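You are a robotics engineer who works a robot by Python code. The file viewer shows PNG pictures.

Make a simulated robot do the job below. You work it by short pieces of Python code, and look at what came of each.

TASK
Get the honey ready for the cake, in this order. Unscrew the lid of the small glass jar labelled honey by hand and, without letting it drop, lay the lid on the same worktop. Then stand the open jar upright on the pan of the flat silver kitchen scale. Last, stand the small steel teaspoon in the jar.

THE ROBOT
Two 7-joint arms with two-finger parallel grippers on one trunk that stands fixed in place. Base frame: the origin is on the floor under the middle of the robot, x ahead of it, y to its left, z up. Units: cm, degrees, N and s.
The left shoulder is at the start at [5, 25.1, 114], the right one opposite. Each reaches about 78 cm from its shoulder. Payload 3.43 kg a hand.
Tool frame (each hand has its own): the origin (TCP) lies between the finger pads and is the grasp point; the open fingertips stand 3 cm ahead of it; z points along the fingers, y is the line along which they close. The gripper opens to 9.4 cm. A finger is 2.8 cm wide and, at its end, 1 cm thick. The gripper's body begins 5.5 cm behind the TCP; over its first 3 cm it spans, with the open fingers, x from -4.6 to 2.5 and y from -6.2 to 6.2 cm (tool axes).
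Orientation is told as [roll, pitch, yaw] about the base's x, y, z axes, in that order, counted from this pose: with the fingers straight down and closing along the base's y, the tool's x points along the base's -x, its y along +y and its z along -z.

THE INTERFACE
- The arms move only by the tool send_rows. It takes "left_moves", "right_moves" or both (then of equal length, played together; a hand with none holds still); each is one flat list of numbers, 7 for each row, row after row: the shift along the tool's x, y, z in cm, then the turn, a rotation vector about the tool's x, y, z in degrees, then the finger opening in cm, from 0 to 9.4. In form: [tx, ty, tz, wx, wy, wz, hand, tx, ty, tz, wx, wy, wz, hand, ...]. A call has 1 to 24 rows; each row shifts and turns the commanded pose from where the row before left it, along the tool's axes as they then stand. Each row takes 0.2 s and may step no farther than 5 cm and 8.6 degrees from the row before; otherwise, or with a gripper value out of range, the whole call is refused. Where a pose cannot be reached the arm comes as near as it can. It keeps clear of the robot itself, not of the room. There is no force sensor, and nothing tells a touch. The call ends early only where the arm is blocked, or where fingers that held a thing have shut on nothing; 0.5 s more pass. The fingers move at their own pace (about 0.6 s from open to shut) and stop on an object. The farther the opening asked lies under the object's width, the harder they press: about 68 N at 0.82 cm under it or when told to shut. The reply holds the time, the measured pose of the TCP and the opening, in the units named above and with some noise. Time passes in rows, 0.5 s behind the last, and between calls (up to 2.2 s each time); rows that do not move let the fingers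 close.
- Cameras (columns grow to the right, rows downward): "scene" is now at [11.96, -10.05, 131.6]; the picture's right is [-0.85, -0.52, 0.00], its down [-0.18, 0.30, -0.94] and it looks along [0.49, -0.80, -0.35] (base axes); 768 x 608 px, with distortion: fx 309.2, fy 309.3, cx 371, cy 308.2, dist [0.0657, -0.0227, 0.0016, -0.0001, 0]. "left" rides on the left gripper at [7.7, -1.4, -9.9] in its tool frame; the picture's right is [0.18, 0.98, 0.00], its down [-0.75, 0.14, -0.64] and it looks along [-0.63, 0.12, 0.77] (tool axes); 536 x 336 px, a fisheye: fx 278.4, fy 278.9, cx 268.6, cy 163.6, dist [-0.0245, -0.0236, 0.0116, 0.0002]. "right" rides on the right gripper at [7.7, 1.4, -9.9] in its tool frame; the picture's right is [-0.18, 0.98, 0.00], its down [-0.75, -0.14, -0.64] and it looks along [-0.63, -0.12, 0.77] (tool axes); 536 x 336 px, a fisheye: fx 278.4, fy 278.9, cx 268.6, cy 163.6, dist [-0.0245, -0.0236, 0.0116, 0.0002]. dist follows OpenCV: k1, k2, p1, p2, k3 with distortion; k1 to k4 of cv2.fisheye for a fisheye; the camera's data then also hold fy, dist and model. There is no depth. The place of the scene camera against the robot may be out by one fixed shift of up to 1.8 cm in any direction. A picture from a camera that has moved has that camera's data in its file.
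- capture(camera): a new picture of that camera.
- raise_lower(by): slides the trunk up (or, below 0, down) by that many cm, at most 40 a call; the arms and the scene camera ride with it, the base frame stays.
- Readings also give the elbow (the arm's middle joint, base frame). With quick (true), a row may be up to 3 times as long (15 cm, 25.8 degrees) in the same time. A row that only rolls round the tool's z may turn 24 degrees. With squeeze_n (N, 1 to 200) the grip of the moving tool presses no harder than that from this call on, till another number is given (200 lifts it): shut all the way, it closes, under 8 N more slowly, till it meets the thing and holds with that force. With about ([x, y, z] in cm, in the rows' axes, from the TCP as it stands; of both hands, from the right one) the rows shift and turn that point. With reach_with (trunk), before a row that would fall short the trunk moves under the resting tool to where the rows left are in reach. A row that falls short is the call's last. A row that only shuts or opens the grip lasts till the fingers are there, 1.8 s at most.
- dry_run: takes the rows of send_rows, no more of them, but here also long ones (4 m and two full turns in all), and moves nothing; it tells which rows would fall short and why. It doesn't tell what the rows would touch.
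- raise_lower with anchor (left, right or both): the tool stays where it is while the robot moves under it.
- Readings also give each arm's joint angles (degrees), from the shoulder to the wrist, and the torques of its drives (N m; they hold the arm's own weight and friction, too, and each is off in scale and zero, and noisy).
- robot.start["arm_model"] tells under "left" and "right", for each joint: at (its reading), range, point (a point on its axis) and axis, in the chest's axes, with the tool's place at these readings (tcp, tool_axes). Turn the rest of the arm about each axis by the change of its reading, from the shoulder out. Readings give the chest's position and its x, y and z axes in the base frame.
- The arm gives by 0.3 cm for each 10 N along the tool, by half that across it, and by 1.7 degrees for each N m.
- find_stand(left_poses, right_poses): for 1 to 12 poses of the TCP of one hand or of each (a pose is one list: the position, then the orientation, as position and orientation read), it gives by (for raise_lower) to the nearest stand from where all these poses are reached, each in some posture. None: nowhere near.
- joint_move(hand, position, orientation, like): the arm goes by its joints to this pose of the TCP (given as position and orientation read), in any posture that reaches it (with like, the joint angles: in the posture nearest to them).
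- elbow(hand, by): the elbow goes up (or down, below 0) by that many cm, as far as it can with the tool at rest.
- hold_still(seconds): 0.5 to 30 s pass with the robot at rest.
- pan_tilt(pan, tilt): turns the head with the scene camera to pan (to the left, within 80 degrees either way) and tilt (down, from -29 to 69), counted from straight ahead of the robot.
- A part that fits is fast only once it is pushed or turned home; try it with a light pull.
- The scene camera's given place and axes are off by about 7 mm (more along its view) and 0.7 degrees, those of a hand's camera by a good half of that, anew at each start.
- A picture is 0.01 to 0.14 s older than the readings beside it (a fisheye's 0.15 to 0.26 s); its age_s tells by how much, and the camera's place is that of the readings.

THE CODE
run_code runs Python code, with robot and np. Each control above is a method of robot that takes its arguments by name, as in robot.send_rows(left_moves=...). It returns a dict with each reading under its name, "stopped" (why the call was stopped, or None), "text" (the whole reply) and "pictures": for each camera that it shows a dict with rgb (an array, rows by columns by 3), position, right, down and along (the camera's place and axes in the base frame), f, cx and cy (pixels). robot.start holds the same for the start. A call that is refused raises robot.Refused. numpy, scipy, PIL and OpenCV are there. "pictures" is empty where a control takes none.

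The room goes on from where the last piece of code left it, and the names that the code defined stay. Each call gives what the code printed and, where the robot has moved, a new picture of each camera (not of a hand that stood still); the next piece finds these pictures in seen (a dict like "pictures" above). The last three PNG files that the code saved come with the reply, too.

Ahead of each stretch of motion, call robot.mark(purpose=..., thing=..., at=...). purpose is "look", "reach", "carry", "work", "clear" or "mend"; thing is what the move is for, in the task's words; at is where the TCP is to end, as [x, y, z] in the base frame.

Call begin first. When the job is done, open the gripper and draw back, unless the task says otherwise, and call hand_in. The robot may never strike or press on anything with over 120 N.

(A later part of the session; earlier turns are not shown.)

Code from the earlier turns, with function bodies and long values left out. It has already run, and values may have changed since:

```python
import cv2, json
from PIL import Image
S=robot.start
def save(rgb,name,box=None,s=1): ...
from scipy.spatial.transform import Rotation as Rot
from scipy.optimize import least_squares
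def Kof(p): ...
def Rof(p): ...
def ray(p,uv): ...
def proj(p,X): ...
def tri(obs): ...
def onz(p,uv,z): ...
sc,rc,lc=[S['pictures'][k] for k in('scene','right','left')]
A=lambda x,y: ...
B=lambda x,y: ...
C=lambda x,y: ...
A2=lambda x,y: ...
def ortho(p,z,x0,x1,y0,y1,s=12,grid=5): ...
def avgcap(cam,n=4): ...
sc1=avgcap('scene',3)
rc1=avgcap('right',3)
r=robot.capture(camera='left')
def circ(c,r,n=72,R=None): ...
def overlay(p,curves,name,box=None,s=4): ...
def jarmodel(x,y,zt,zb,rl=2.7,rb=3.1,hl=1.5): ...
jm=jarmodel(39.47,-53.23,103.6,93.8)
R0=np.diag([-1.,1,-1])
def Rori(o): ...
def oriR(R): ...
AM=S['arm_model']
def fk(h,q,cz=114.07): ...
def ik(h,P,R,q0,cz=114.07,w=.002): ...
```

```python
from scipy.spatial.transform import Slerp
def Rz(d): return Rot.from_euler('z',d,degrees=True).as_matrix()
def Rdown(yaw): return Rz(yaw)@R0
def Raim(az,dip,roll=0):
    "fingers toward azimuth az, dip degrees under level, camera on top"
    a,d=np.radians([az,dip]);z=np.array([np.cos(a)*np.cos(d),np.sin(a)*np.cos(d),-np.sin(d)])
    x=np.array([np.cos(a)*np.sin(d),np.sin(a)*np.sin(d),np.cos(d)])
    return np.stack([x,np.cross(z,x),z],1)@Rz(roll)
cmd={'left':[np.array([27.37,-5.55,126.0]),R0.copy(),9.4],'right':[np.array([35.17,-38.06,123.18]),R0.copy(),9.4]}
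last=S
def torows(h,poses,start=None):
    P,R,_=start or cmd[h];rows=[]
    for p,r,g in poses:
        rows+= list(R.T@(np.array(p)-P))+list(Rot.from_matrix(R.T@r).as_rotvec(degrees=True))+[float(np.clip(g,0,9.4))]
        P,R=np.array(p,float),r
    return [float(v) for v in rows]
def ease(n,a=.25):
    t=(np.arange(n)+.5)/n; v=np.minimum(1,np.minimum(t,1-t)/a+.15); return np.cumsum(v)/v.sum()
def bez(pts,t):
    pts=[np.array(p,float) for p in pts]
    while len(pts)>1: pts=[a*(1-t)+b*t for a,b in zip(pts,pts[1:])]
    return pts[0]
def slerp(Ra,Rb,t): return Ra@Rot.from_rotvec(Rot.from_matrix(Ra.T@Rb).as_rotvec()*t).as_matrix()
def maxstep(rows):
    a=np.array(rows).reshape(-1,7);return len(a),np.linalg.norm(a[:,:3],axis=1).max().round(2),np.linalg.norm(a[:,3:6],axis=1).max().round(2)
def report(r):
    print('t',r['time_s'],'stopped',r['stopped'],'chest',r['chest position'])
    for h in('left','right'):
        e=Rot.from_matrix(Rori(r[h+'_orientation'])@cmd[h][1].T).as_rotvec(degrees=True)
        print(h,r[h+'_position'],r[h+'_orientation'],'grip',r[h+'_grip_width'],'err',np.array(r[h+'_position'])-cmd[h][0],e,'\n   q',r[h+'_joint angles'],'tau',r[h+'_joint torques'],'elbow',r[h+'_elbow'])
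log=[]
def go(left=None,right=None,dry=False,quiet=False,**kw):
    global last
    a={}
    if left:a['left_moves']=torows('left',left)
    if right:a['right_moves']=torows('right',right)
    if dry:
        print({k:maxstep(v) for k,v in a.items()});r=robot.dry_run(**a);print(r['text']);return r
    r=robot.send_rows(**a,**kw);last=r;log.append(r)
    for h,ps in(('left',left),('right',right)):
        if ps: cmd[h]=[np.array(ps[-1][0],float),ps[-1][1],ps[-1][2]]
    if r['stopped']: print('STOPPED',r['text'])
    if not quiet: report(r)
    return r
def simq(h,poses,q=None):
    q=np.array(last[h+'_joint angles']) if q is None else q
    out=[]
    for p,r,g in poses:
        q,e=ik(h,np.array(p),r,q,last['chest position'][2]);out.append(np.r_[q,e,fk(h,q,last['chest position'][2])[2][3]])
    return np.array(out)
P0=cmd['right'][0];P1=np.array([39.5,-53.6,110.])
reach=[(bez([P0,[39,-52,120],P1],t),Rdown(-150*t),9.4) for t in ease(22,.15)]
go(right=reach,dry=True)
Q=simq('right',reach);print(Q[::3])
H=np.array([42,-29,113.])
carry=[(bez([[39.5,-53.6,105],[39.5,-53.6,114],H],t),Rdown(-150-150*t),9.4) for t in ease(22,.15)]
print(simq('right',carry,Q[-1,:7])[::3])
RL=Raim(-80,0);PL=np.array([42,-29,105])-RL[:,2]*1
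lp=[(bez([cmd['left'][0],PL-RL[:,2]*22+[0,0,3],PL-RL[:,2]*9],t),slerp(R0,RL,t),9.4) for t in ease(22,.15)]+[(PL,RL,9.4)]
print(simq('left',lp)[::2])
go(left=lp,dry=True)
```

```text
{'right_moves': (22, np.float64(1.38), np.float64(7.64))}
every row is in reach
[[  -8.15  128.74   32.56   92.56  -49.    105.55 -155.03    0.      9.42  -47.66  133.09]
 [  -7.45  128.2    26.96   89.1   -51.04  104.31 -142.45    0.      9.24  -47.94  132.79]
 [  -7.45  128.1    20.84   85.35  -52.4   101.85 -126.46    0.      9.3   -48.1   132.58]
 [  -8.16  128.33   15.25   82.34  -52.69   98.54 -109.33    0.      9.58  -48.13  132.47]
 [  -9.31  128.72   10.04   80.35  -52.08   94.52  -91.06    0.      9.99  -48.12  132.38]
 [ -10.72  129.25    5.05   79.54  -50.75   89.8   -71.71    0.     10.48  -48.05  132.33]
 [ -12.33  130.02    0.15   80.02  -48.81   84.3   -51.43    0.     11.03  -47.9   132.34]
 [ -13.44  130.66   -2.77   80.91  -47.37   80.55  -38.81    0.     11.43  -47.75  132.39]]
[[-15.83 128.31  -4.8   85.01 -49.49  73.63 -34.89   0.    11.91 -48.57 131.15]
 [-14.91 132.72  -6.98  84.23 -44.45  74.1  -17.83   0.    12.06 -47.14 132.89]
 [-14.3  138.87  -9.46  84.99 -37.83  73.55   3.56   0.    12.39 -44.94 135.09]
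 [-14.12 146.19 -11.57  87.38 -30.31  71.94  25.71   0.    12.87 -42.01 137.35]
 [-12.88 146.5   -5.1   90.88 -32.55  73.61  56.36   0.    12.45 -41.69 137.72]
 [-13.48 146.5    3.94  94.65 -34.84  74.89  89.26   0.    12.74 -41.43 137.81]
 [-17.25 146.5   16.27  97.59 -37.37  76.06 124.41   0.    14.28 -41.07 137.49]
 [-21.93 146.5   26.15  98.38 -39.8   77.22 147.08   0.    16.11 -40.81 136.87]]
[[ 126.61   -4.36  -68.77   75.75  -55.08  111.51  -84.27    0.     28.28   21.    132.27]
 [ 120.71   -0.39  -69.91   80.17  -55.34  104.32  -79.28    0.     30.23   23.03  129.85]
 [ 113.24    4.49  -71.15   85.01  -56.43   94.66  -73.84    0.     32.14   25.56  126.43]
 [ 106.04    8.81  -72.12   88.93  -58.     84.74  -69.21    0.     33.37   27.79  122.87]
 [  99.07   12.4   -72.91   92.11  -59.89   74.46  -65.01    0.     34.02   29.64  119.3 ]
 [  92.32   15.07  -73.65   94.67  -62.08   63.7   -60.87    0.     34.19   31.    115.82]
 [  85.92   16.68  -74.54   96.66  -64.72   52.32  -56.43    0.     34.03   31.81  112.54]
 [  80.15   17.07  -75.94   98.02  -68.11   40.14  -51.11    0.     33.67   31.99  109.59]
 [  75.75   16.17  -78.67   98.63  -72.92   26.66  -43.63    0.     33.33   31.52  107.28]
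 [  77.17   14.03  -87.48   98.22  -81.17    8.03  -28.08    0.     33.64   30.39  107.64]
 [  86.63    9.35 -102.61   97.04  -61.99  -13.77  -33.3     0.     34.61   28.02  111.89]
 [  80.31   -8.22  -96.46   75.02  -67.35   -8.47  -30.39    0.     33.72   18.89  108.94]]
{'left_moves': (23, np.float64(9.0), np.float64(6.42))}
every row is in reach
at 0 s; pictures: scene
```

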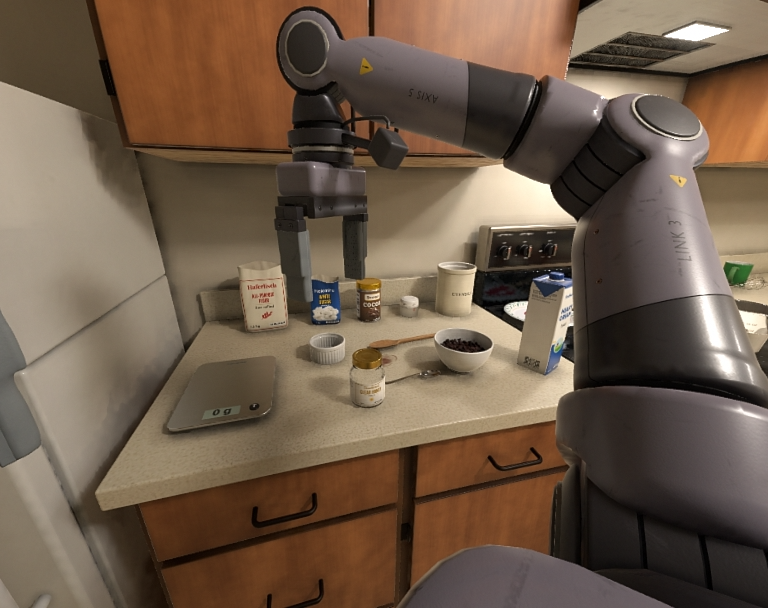

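```python
P1=np.array([39.6,-53.6,109.5])
reach=[(bez([P0,[39,-52,120],P1],t),Rdown(-165*t),9.4-1.4*t) for t in ease(22,.15)]
print(maxstep(torows('right',reach)))
robot.mark(purpose='reach',thing='lid of the honey jar',at=[39.6,-53.6,105.0])
r=go(right=reach)
rc2=avgcap('right',3);sc2=avgcap('scene',2)
jm=jarmodel(39.6,-53.6,103.1,93.6,rb=3.3,hl=1.3)
overlay(rc2,jm,'a.png',None,2.5);overlay(sc2,jm,'b.png',(300,250,450,430),6)
```

```text
(22, np.float64(1.38), np.float64(8.41))
t 4.8 stopped None chest [-0.06, -0.04, 114.03]
left [27.38, -5.57, 126.01] [0.0, 0.0, 0.0] grip 9.37 err [ 0.01 -0.02  0.01] [0. 0. 0.] 
   q [127.9, -5.2, -68.5, 74.6, -55.1, 113.0, -85.5] tau [9.16, 4.27, 5.3, -2.51, 0.0, -0.02, -0.07] elbow [27.7, 20.56, 132.46]
right [39.48, -53.64, 109.55] [-0.2, -0.1, -165.1] grip 8.0 err [-0.12 -0.04  0.05] [ 0.17  0.15 -0.1 ] 
   q [-14.1, 132.9, -5.6, 81.0, -44.2, 78.3, -25.5] tau [7.32, 9.6, 4.06, -3.8, -0.04, -0.01, 0.02] elbow [11.62, -47.35, 132.69]
at 5 s; pictures: scene, right, a.png, b.png
```

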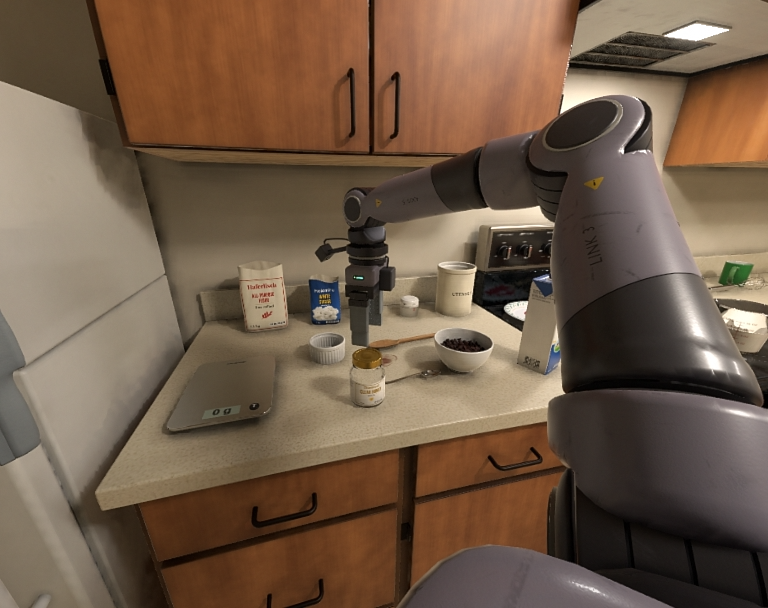

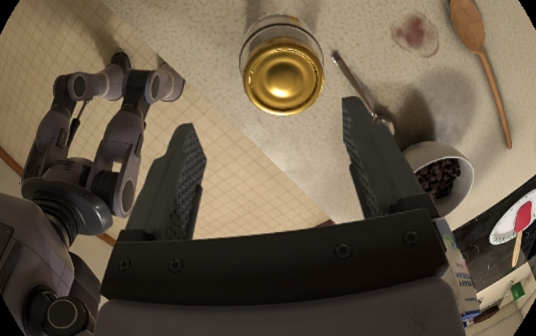

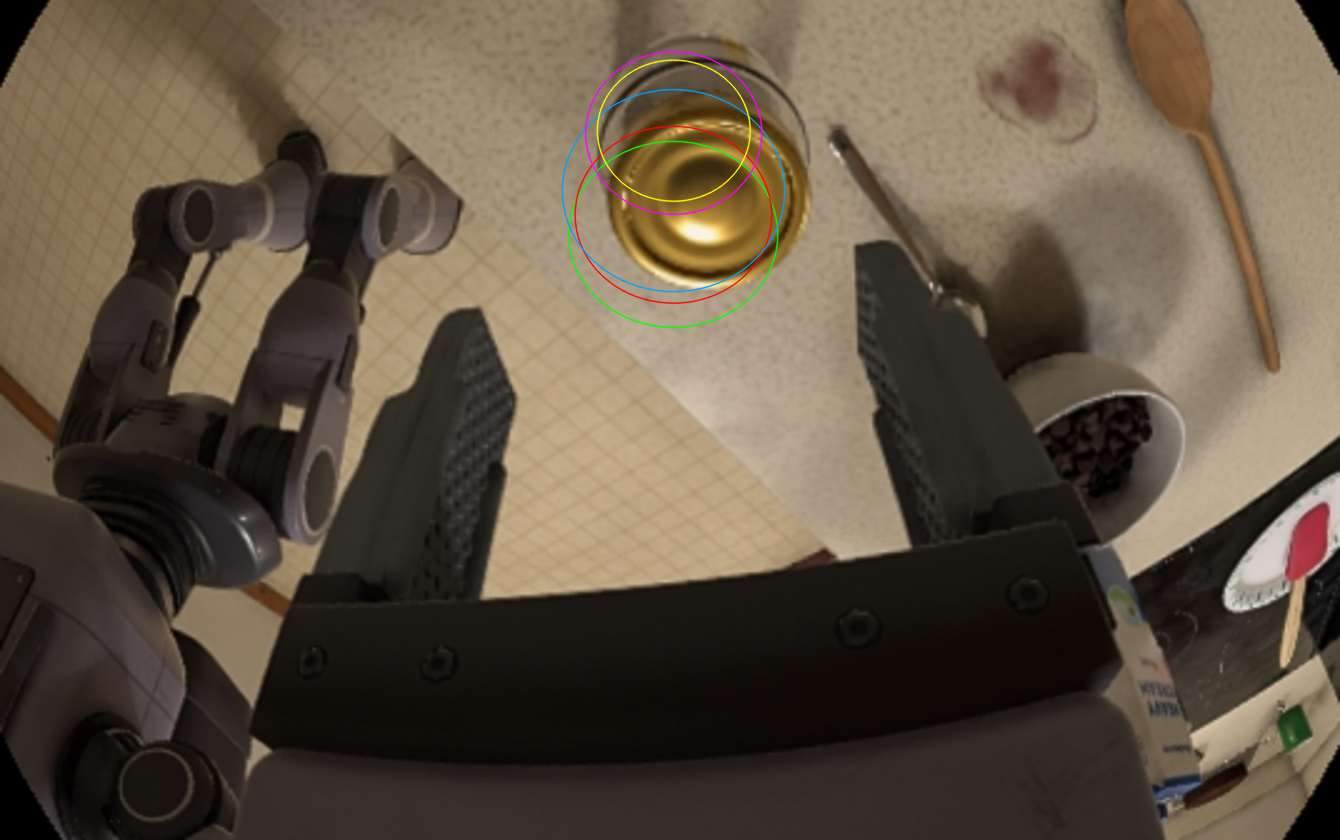

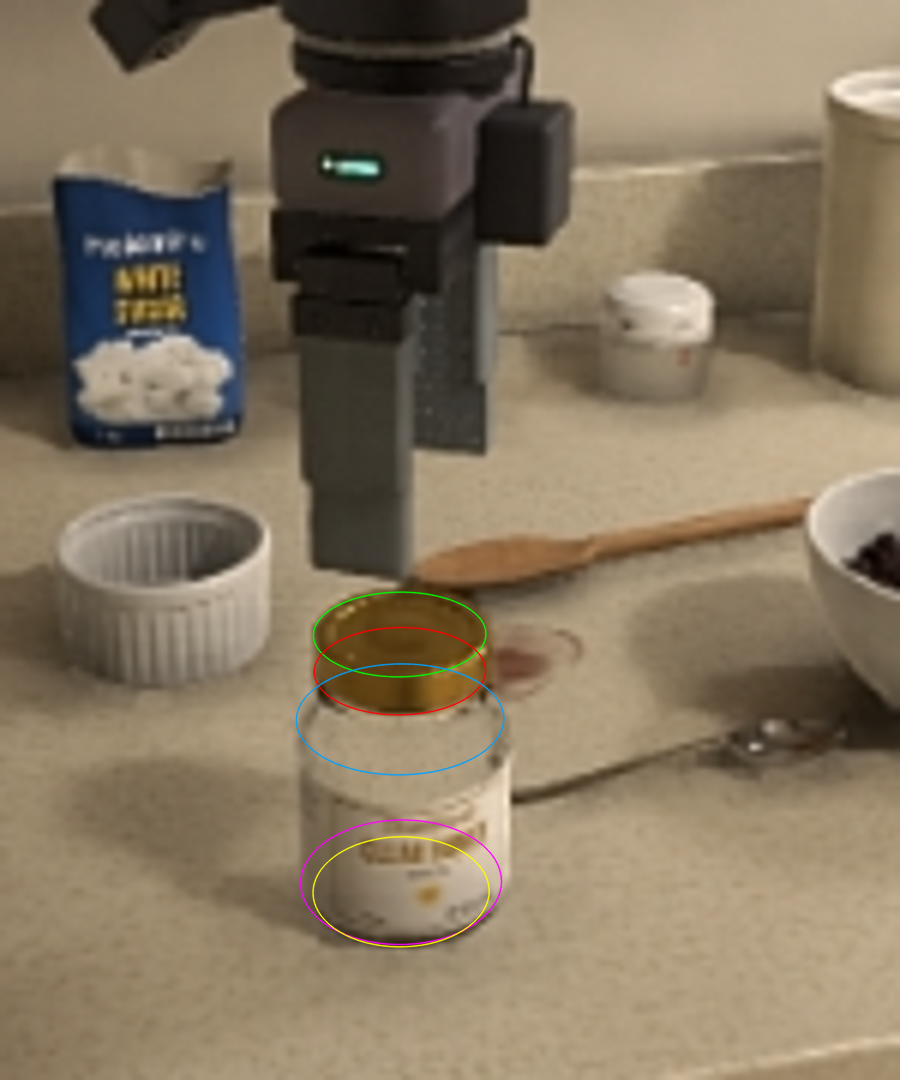

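```python
def pose(r,h): return np.array(r[h+'_position']),Rori(r[h+'_orientation']),r[h+'_grip_width']
def fingers(P,R,g):
    out=[]
    for s in(1,-1):
        y=s*g/2;y2=s*(g/2+1)
        a=np.array([[1.4,y,-4],[1.4,y,3],[-1.4,y,3],[-1.4,y,-4],[-1.4,y,3],[-1.4,y2,3],[1.4,y2,3],[1.4,y,3]])
        out.append(P+a@R.T)
    return out
r2=r
overlay(rc2,fingers(*pose(r2,'right')),'a.png',(140,0,420,200),5)
overlay(sc2,fingers(*pose(r2,'right')),'b.png',(330,290,440,415),9)
overlay(sc1,fingers(*pose(S,'right')),'c.png',(265,210,385,315),9)
```

```text
at 5 s; pictures: a.png, b.png, c.png
```

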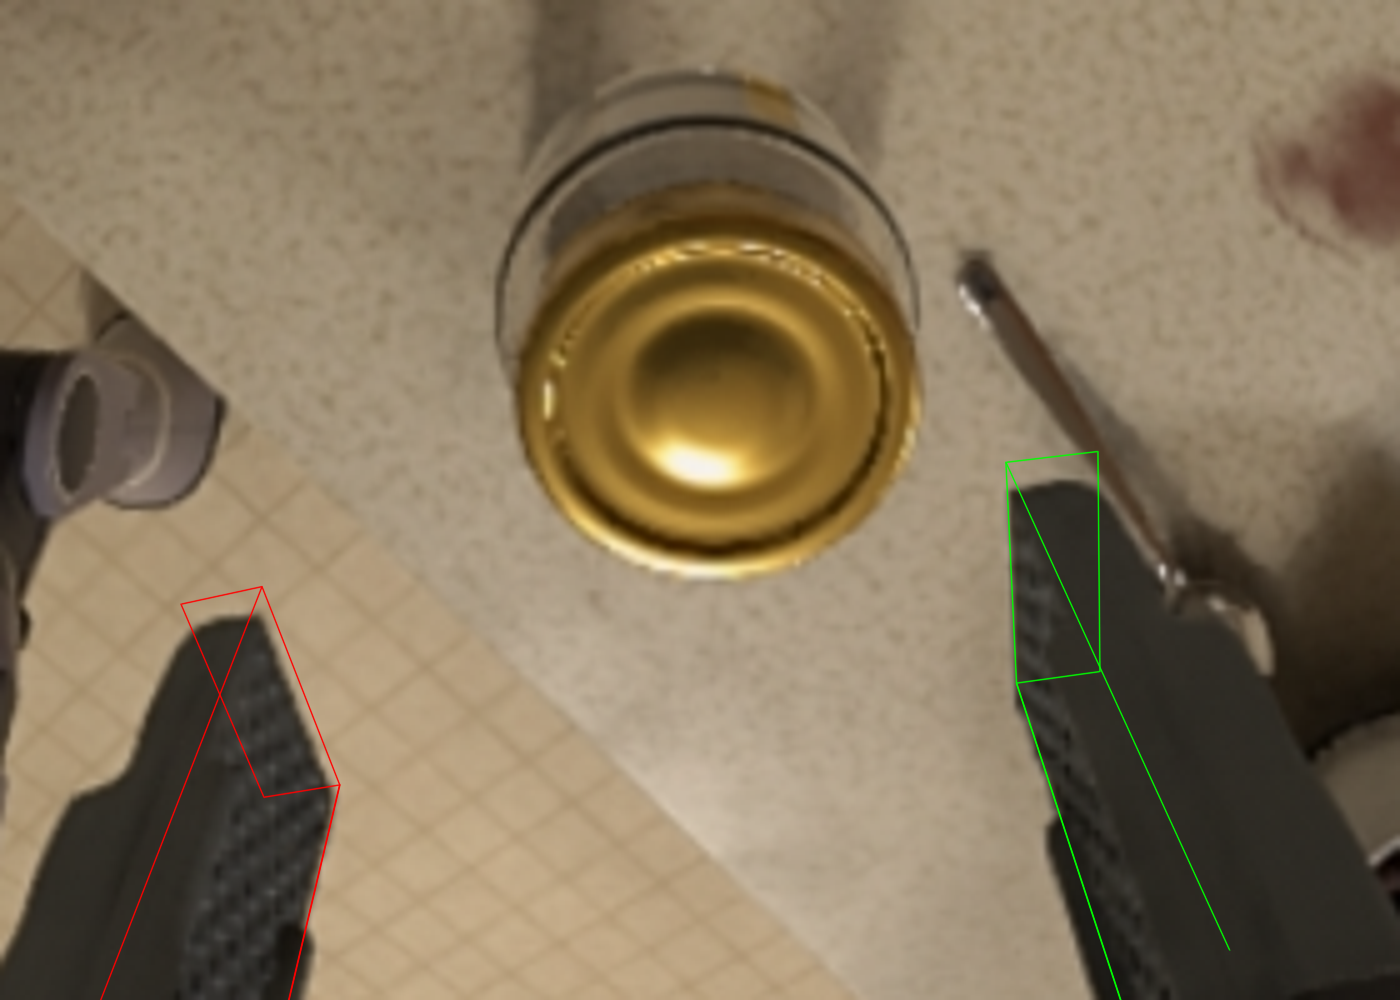

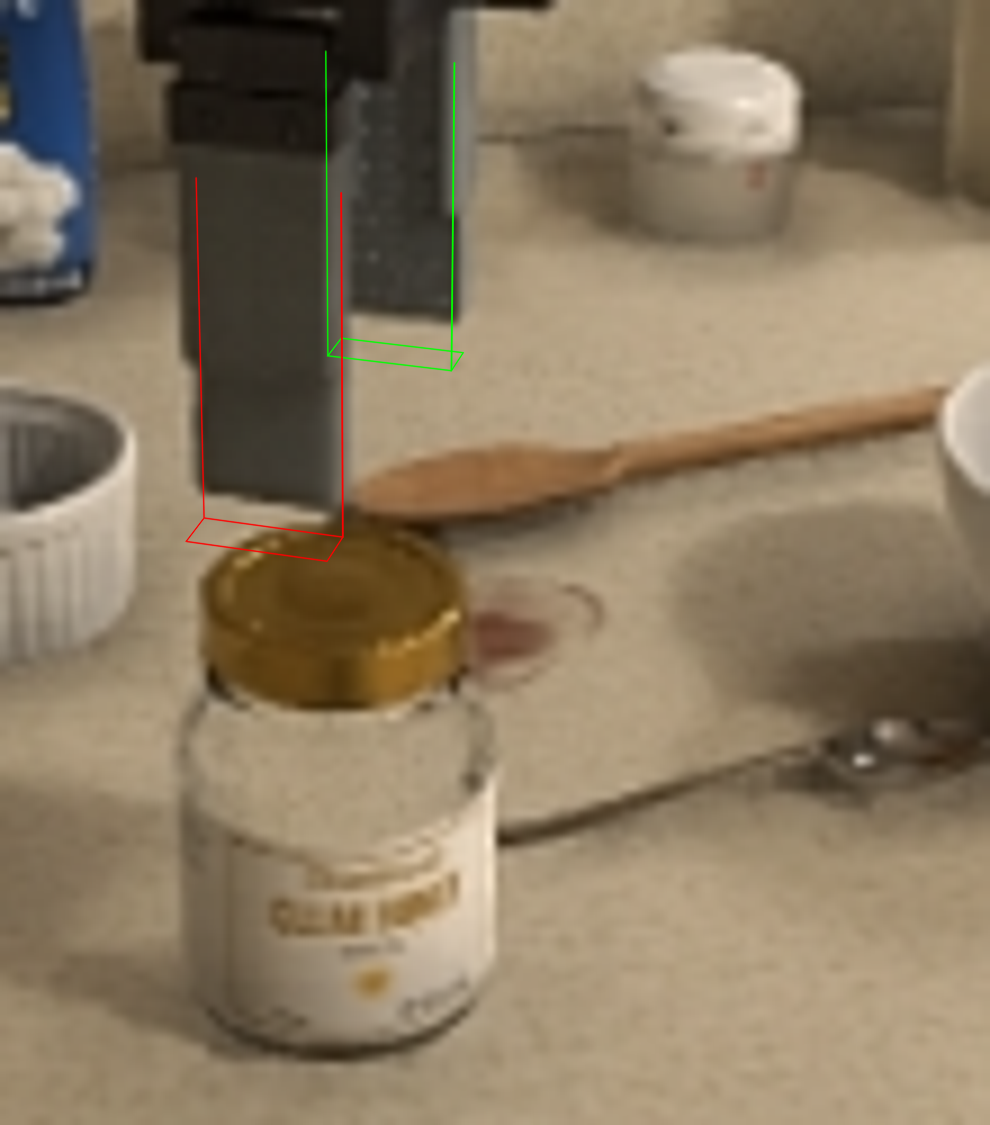

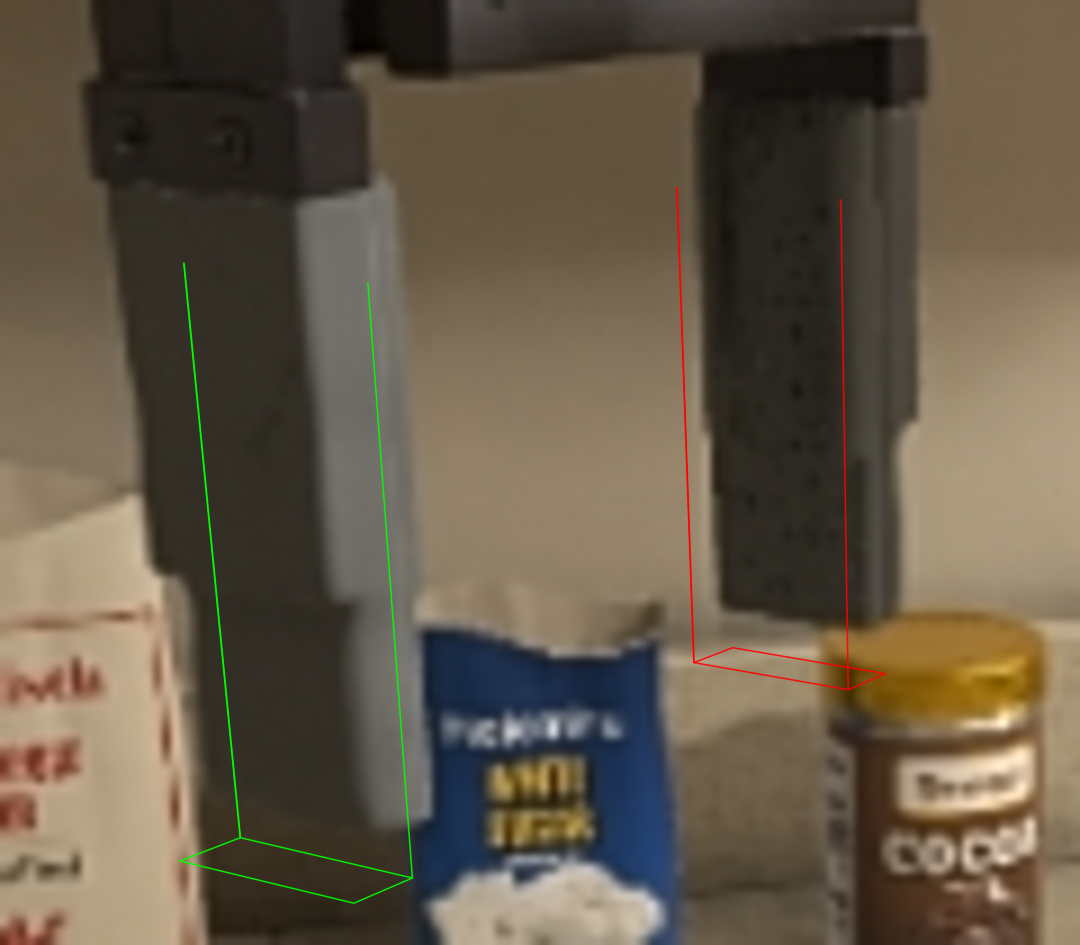

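```python
def cr(box,s): return lambda x,y:(box[0]+(x+.5)/s-.5,box[1]+(y+.5)/s-.5)
def corr(p,d):
    q=dict(p);R=Rof(p);R=Rot.from_matrix(R).as_matrix();R2=R@Rot.from_rotvec(np.radians(d[3:6])).as_matrix()
    q['position']=p['position']+R@d[:3];q['right'],q['down'],q['along']=R2.T;return q
a2=cr((140,0),5);b2=cr((330,290),9);c1=cr((265,210),9);r1=cr((70,40),10);f2=cr((0,0),2.5);s1=cr((335,338),11)
views={'sc1':('scene',sc1),'sc2':('scene',sc2),'rc1':('right',rc1),'rc2':('right',rc2),'lc':('left',lc)}
p2=pose(r2,'right');p1=pose(S,'right')
tips=[('rc2',p2,1,1,a2(1009,490)),('rc2',p2,-1,1,a2(1016,703)),('rc2',p2,1,-1,a2(259,614)),('rc2',p2,-1,-1,a2(335,800)),
 ('sc2',p2,-1,1,b2(457,322)),('sc2',p2,-1,-1,b2(350,488)),('sc1',p1,1,1,c1(430,818)),('sc1',p1,-1,-1,c1(722,607)),('sc1',p1,1,-1,c1(866,630))]
pts={'stain':[('sc2',b2(507,637)),('rc1',r1(468,775)),('rc2',f2(1040,85))],
 'wend':[('rc1',B(68,370)),('rc2',f2(1274,366))],
 'wneck':[('rc1',B(297,472)),('rc2',f2(1200,132)),('sc2',b2(612,464))],
 'button':[('rc1',B(983,507)),('lc',C(359,487)),('sc1',A2(872,384))],
 'disp':[('sc1',A2(709,411)),('rc1',B(1066,555))],
 'cocoa':[('sc1',A(396,103)),('rc1',B(240,803))],
 'neck':[('sc1',s1(935,392)),('rc1',r1(305,272)),('rc2',a2(1172,582))]}
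lidtop={'rc2':[a2(*v) for v in[(516,400),(530,475),(580,538),(650,571),(715,579),(790,566),(860,522),(908,460),(922,400)]],
 'rc1':[r1(*v) for v in[(675,630),(695,715),(760,795),(875,841),(965,825),(690,565)]],
 'sc1':[s1(*v) for v in[(192,205),(220,150),(280,120),(350,112),(430,122),(490,155),(517,205)]]}
lidbot={'rc2':[a2(*v) for v in[(715,180),(620,200),(820,207)]],'rc1':[r1(*v) for v in[(870,437),(1000,478),(1075,580)]],
 'sc1':[s1(*v) for v in[(350,342),(260,328),(450,325)]]}
def circres(p,c,rad,uvs,R=None):
    R=np.eye(3) if R is None else R
    d=ray(p,np.array(uvs))@R;o=(p['position']-c)@R;t=-o[2]/d[:,2];X=o+d*t[:,None]
    n=X/np.linalg.norm(X,axis=1)[:,None];tg=np.cross([0,0,1],n)
    u0=proj(p,c+(n*rad)@R.T);u1=proj(p,c+(n*rad+.01*tg)@R.T);T=u1-u0;T/=np.linalg.norm(T,axis=1)[:,None]
    e=np.array(uvs)-u0;return e[:,0]*T[:,1]-e[:,1]*T[:,0]
names=list(pts)
def unpack(x): return {'scene':x[:6],'right':x[6:12],'left':x[12:18]},x[18:20],x[20:25],x[25:].reshape(-1,3)
def resid(x):
    D,(hw,tz),(lx,ly,lz,lr,lh),X=unpack(x);V={k:corr(p,D[c]) for k,(c,p) in views.items()}
    o=[D['scene']/[.6,.6,.9,.45,.45,.45],D['right']/[.25,.25,.35,.25,.25,.25],D['left']/[.25,.25,.35,.25,.25,.25],[(hw-1.35)/.1,(tz-3)/.05]]
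    for v,(P,R,g),sx,sy,uv in tips:o.append((proj(V[v],P+R@[sx*hw,sy*g/2,tz])-uv)/.8)
    for n,Xi in zip(names,X):
        for v,uv in pts[n]:o.append((proj(V[v],Xi)-uv)/1.2)
    for v,u in lidtop.items():o.append(circres(V[v],np.array([lx,ly,lz]),lr,u)/.8)
    for v,u in lidbot.items():o.append(circres(V[v],np.array([lx,ly,lz-lh]),lr,u)/.8)
    return np.concatenate(o)
x0=np.r_[np.zeros(18),1.35,3,40,-54,102.5,2.7,1.3,np.concatenate([tri([(views[v][1],uv) for v,uv in pts[n]])[0] for n in names])]
s=least_squares(resid,x0);D,ft,lid,X=unpack(s.x);sd=np.sqrt(np.diag(np.linalg.inv(s.jac.T@s.jac)))
print(D,ft,'lid',lid,sd[20:25],dict(zip(names,X)));print(s.fun)
jm=jarmodel(lid[0],lid[1],lid[2],X[0][2],rl=lid[3],rb=3.35,hl=lid[4])
overlay(corr(rc2,D['right']),jm,'a.png',(140,0,420,200),5);overlay(corr(sc2,D['scene']),jm,'b.png',(330,290,440,415),9);overlay(corr(rc1,D['right']),jm,'c.png',(120,45,210,135),10)
```

```text
{'scene': array([-0.38,  0.49,  0.14, -0.45,  0.11, -0.03]), 'right': array([ 0.01, -0.19, -0.03,  0.23, -0.1 ,  0.07]), 'left': array([ 0.13,  0.06,  0.21, -0.06,  0.19, -0.03])} [1.34 2.99] lid [ 40.39 -54.49 101.46   2.83   1.38] [0.04 0.03 0.13 0.03 0.14] {'stain': array([ 44.09, -68.85,  92.03]), 'wend': array([ 32.77, -92.86,  93.61]), 'wneck': array([ 44.82, -77.22,  93.82]), 'button': array([ 55.66, -39.67,  93.52]), 'disp': array([ 59.87, -35.88,  93.14]), 'cocoa': array([ 59.7 , -86.95, 105.85]), 'neck': array([ 33.83, -65.99,  93.31])}
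[-0.63  0.81  0.16 -0.99  0.23 -0.06  0.05 -0.77 -0.08  0.9  -0.41  0.29  0.54  0.24  0.6  -0.25  0.77 -0.12 -0.13 -0.19 -0.54  0.22  0.21 -0.65
  1.32  0.26  1.05  0.7   0.5   0.5   0.52  0.13  0.29 -0.73 -0.85 -0.   -0.2   0.27 -0.85 -0.34 -0.49 -0.79  0.04 -0.12  1.51 -0.93  1.26  0.52
 -0.34 -0.86 -0.18 -0.52  0.13 -1.23  0.03 -0.14  0.8   0.28  0.47 -0.36  0.16  0.1   0.11  0.16  0.55  0.06  0.36  0.23 -0.12 -0.    2.05 -0.29
  1.1   0.76  1.63 -0.04 -0.89 -0.44 -0.18 -0.24  0.26 -0.35 -0.2   0.92  0.91  0.59  0.09 -0.16  0.88  0.04  0.13 -0.29 -0.21 -0.15  0.28 -0.61
  0.07 -0.32 -0.53  0.48 -0.55 -1.07  0.49  0.41  0.36]
at 5 s; pictures: a.png, b.png, c.png
```

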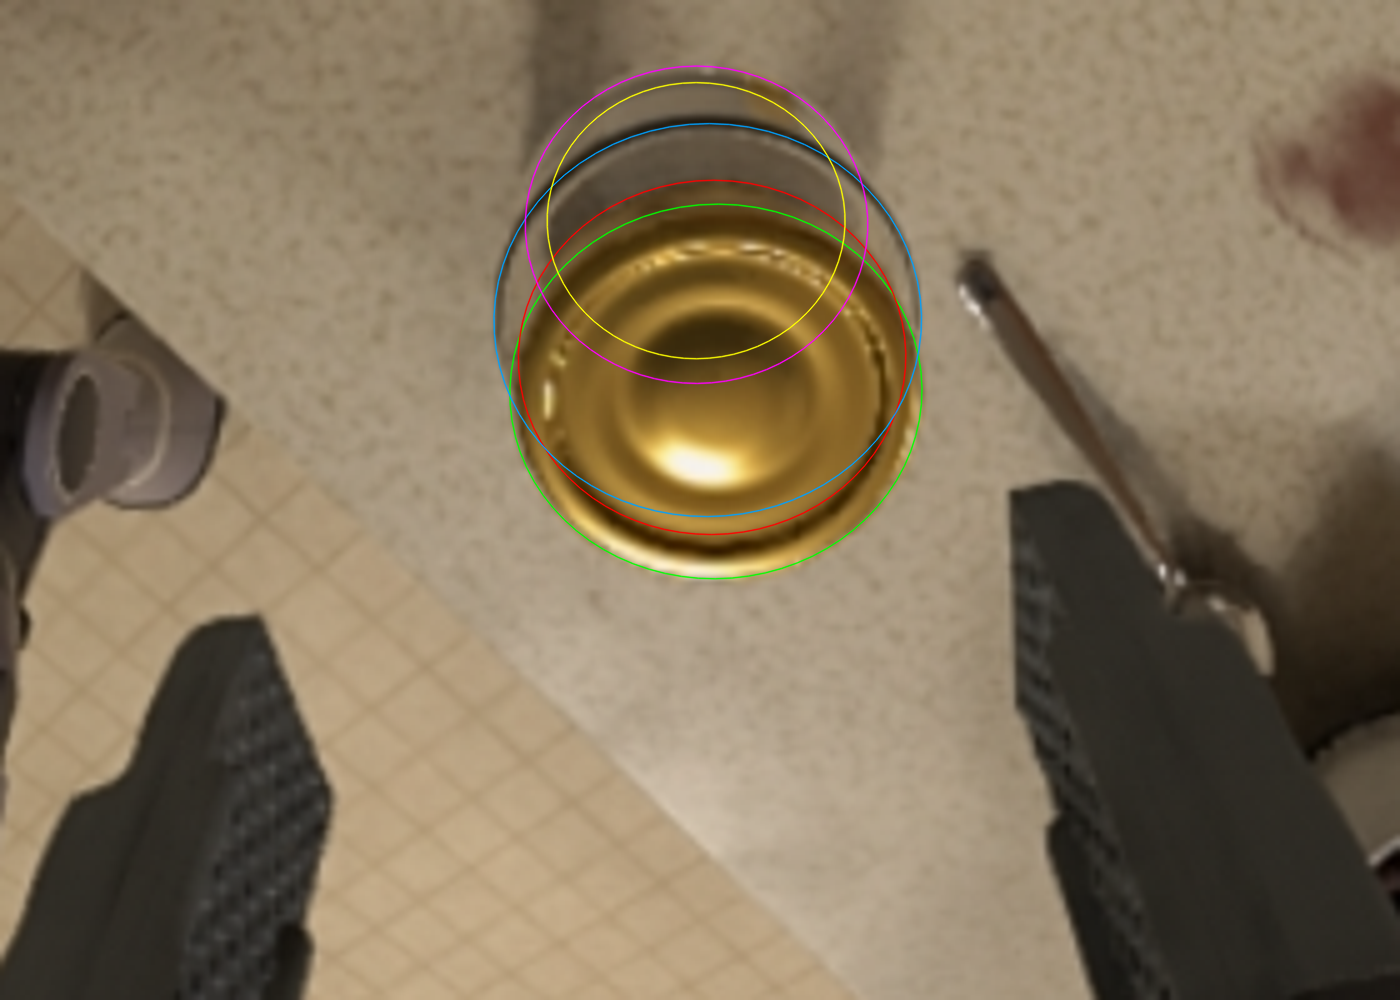

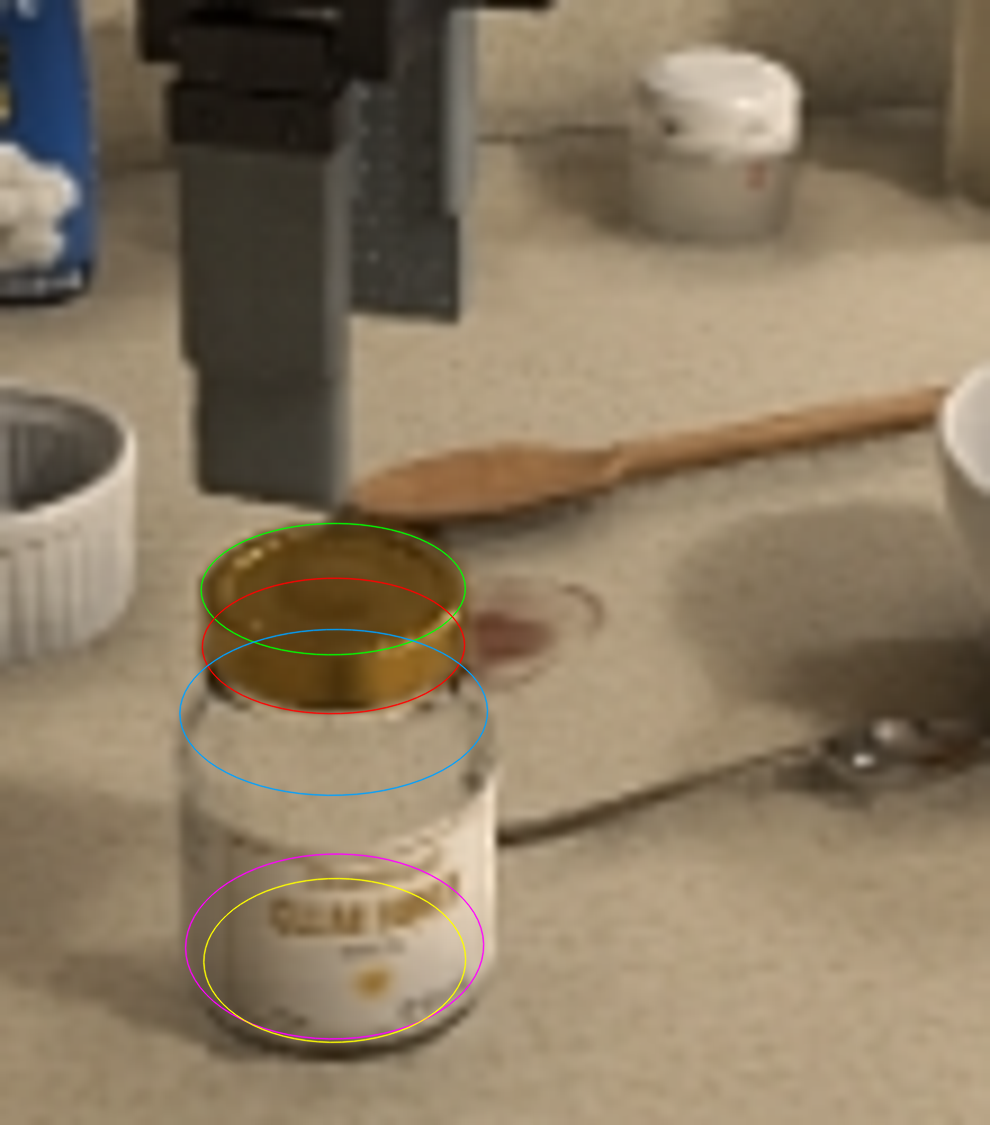

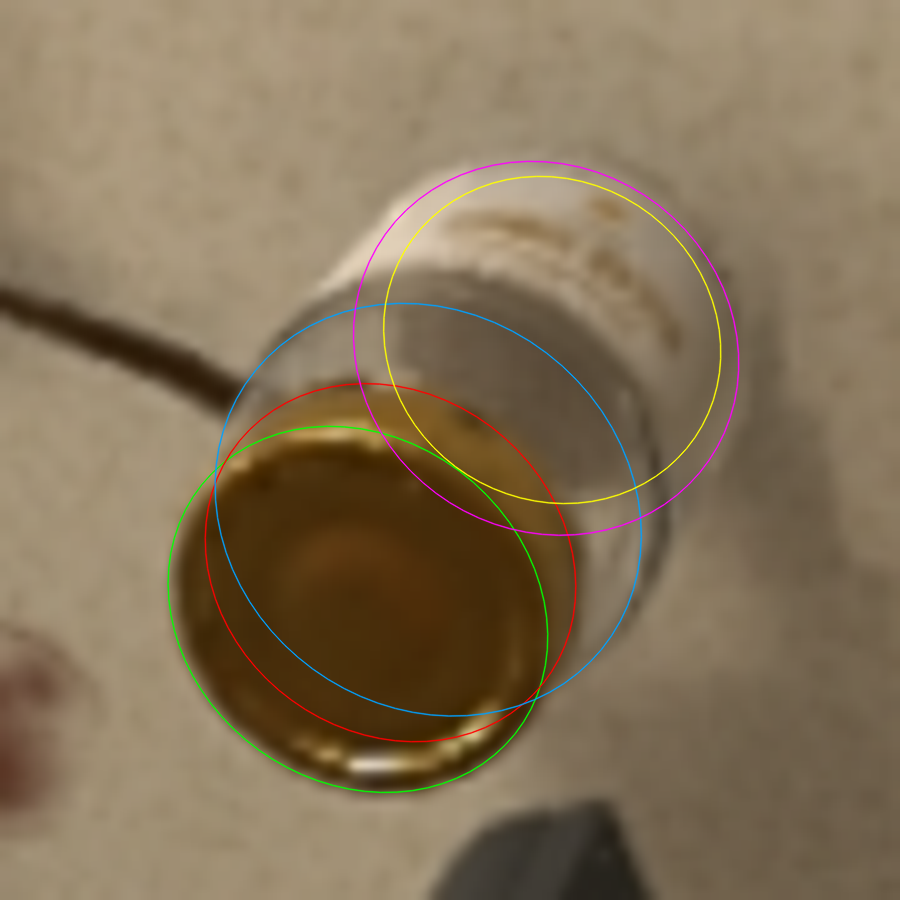

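```python
def cap(c,n=2): return corr(avgcap(c,n),D[c])
G=np.array([40.42,-54.47,103.2]);Pa=cmd['right'][0];Ra=cmd['right'][1]
robot.mark(purpose='reach',thing='lid of the honey jar',at=list(G))
r3=go(right=[(bez([Pa,G+[0,0,3.5],G],t),Ra,8-.6*t) for t in ease(6)])
rc3=cap('right');sc3=cap('scene')
overlay(rc3,jm[:2]+fingers(*pose(r3,'right')),'a.png',(140,30,420,230),5);overlay(sc3,jm[:2]+fingers(*pose(r3,'right')),'b.png',(330,300,440,415),9)
```

```text
t 6.6 stopped None chest [-0.07, -0.03, 114.03]
left [27.37, -5.56, 126.0] [0.0, 0.0, 0.0] grip 9.37 err [ 0.   -0.01  0.  ] [0. 0. 0.] 
   q [127.9, -5.2, -68.5, 74.6, -55.1, 113.0, -85.5] tau [8.97, 4.22, 5.1, -2.53, 0.0, 0.02, -0.1] elbow [27.7, 20.56, 132.46]
right [40.37, -54.33, 103.13] [-0.3, -0.4, -165.1] grip 7.28 err [-0.05  0.14 -0.07] [ 0.19  0.46 -0.1 ] 
   q [-21.1, 129.4, -5.2, 82.2, -46.7, 70.5, -25.0] tau [8.11, 9.38, 4.31, -3.42, 0.05, 0.12, -0.02] elbow [13.54, -48.23, 130.71]
at 7 s; pictures: scene, right, a.png, b.png
```

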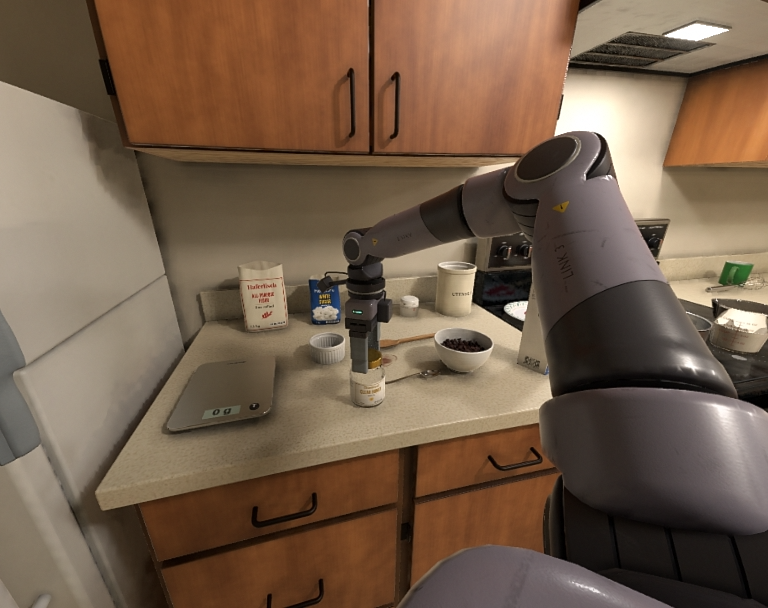

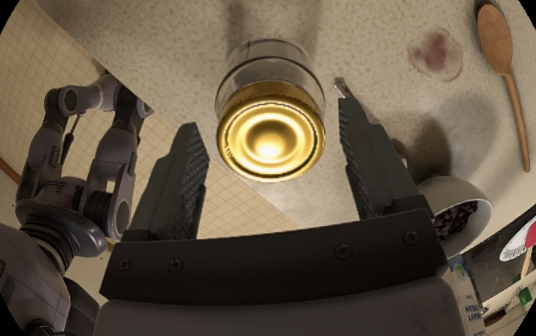

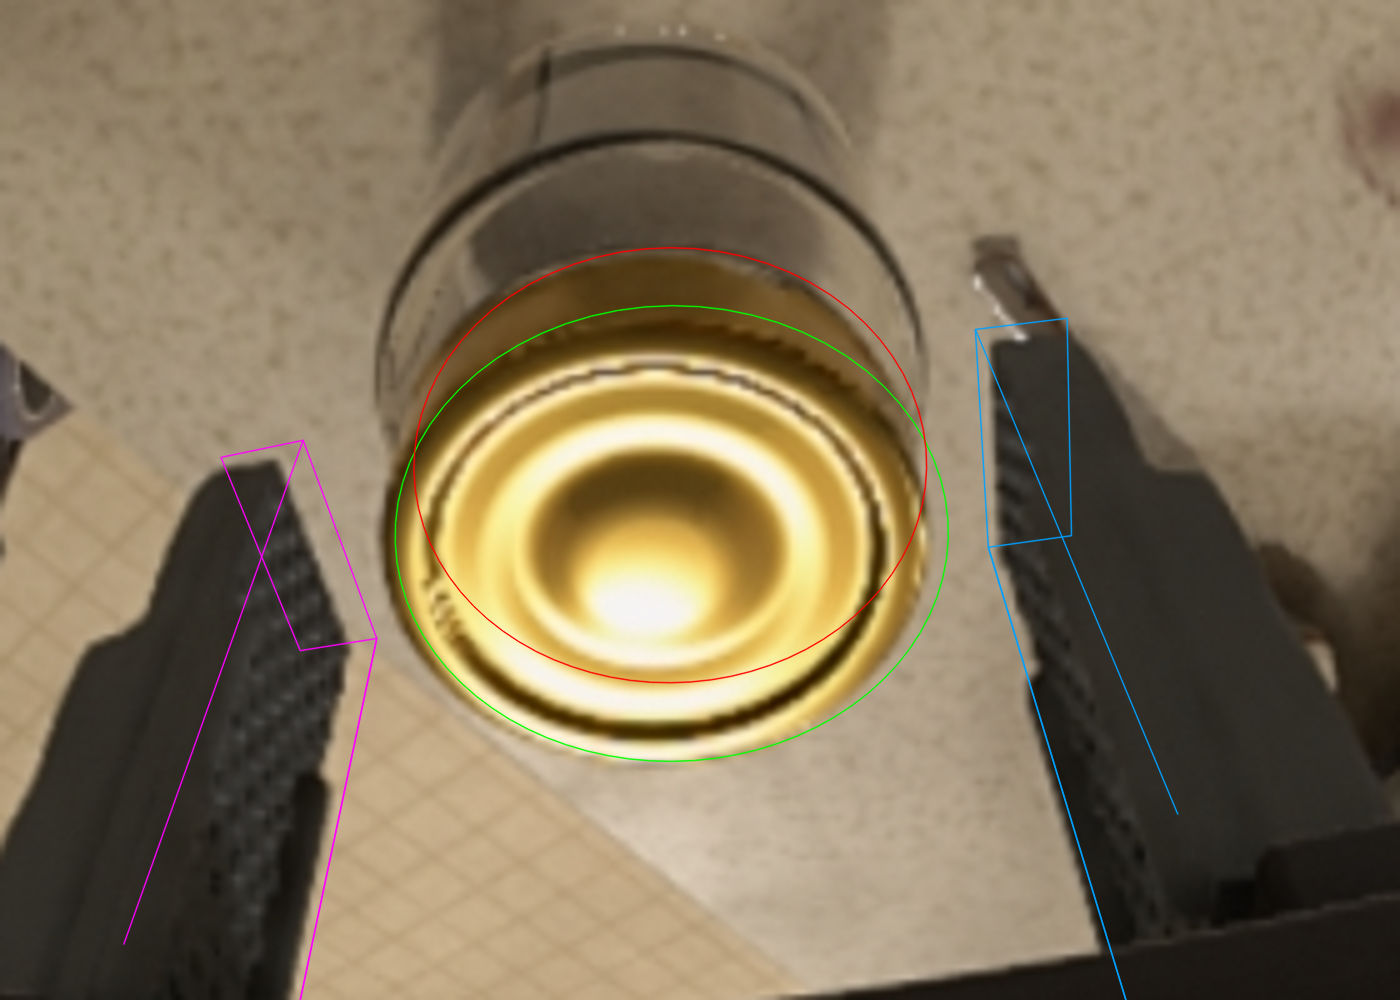

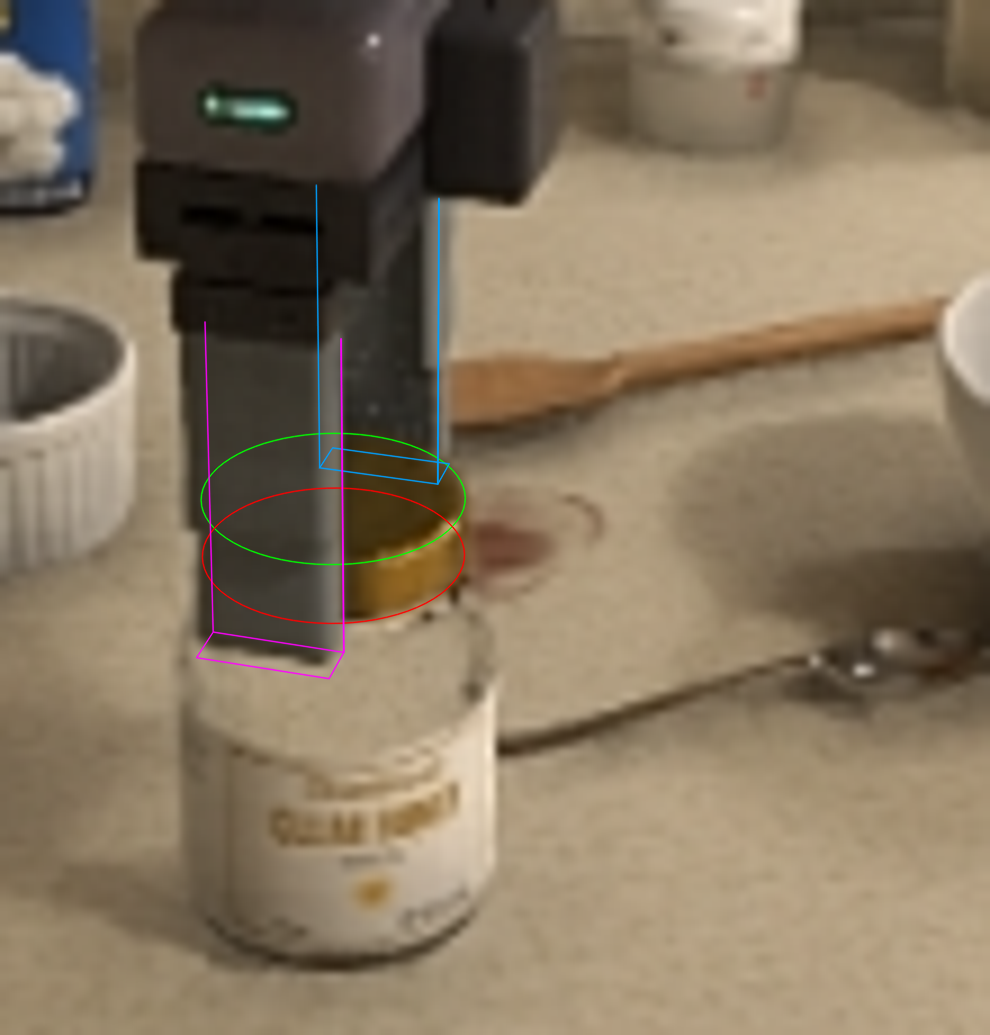

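```python
r4=go(right=[(G,Ra,0)])
rc4=cap('right');sc4=cap('scene')
overlay(rc4,jm[:2]+fingers(*pose(r4,'right')),'a.png',(140,30,420,230),5);overlay(sc4,jm[:2]+fingers(*pose(r4,'right')),'b.png',(330,300,440,415),9)
```

```text
t 7.6 stopped None chest [-0.08, -0.01, 114.03]
left [27.36, -5.53, 126.0] [0.0, 0.0, 0.0] grip 9.37 err [-0.01  0.02  0.  ] [0. 0. 0.] 
   q [127.9, -5.2, -68.5, 74.6, -55.1, 113.0, -85.5] tau [8.9, 4.59, 5.04, -2.49, -0.03, 0.02, -0.1] elbow [27.7, 20.56, 132.46]
right [40.36, -54.3, 103.15] [-0.1, -0.1, -165.1] grip 5.74 err [-0.06  0.17 -0.05] [ 0.07  0.12 -0.1 ] 
   q [-20.8, 129.3, -5.4, 82.5, -46.9, 70.2, -24.8] tau [7.49, 8.87, 3.69, -2.36, 0.04, -0.07, 0.04] elbow [13.14, -48.21, 130.86]
at 8 s; pictures: scene, right, a.png, b.png
```

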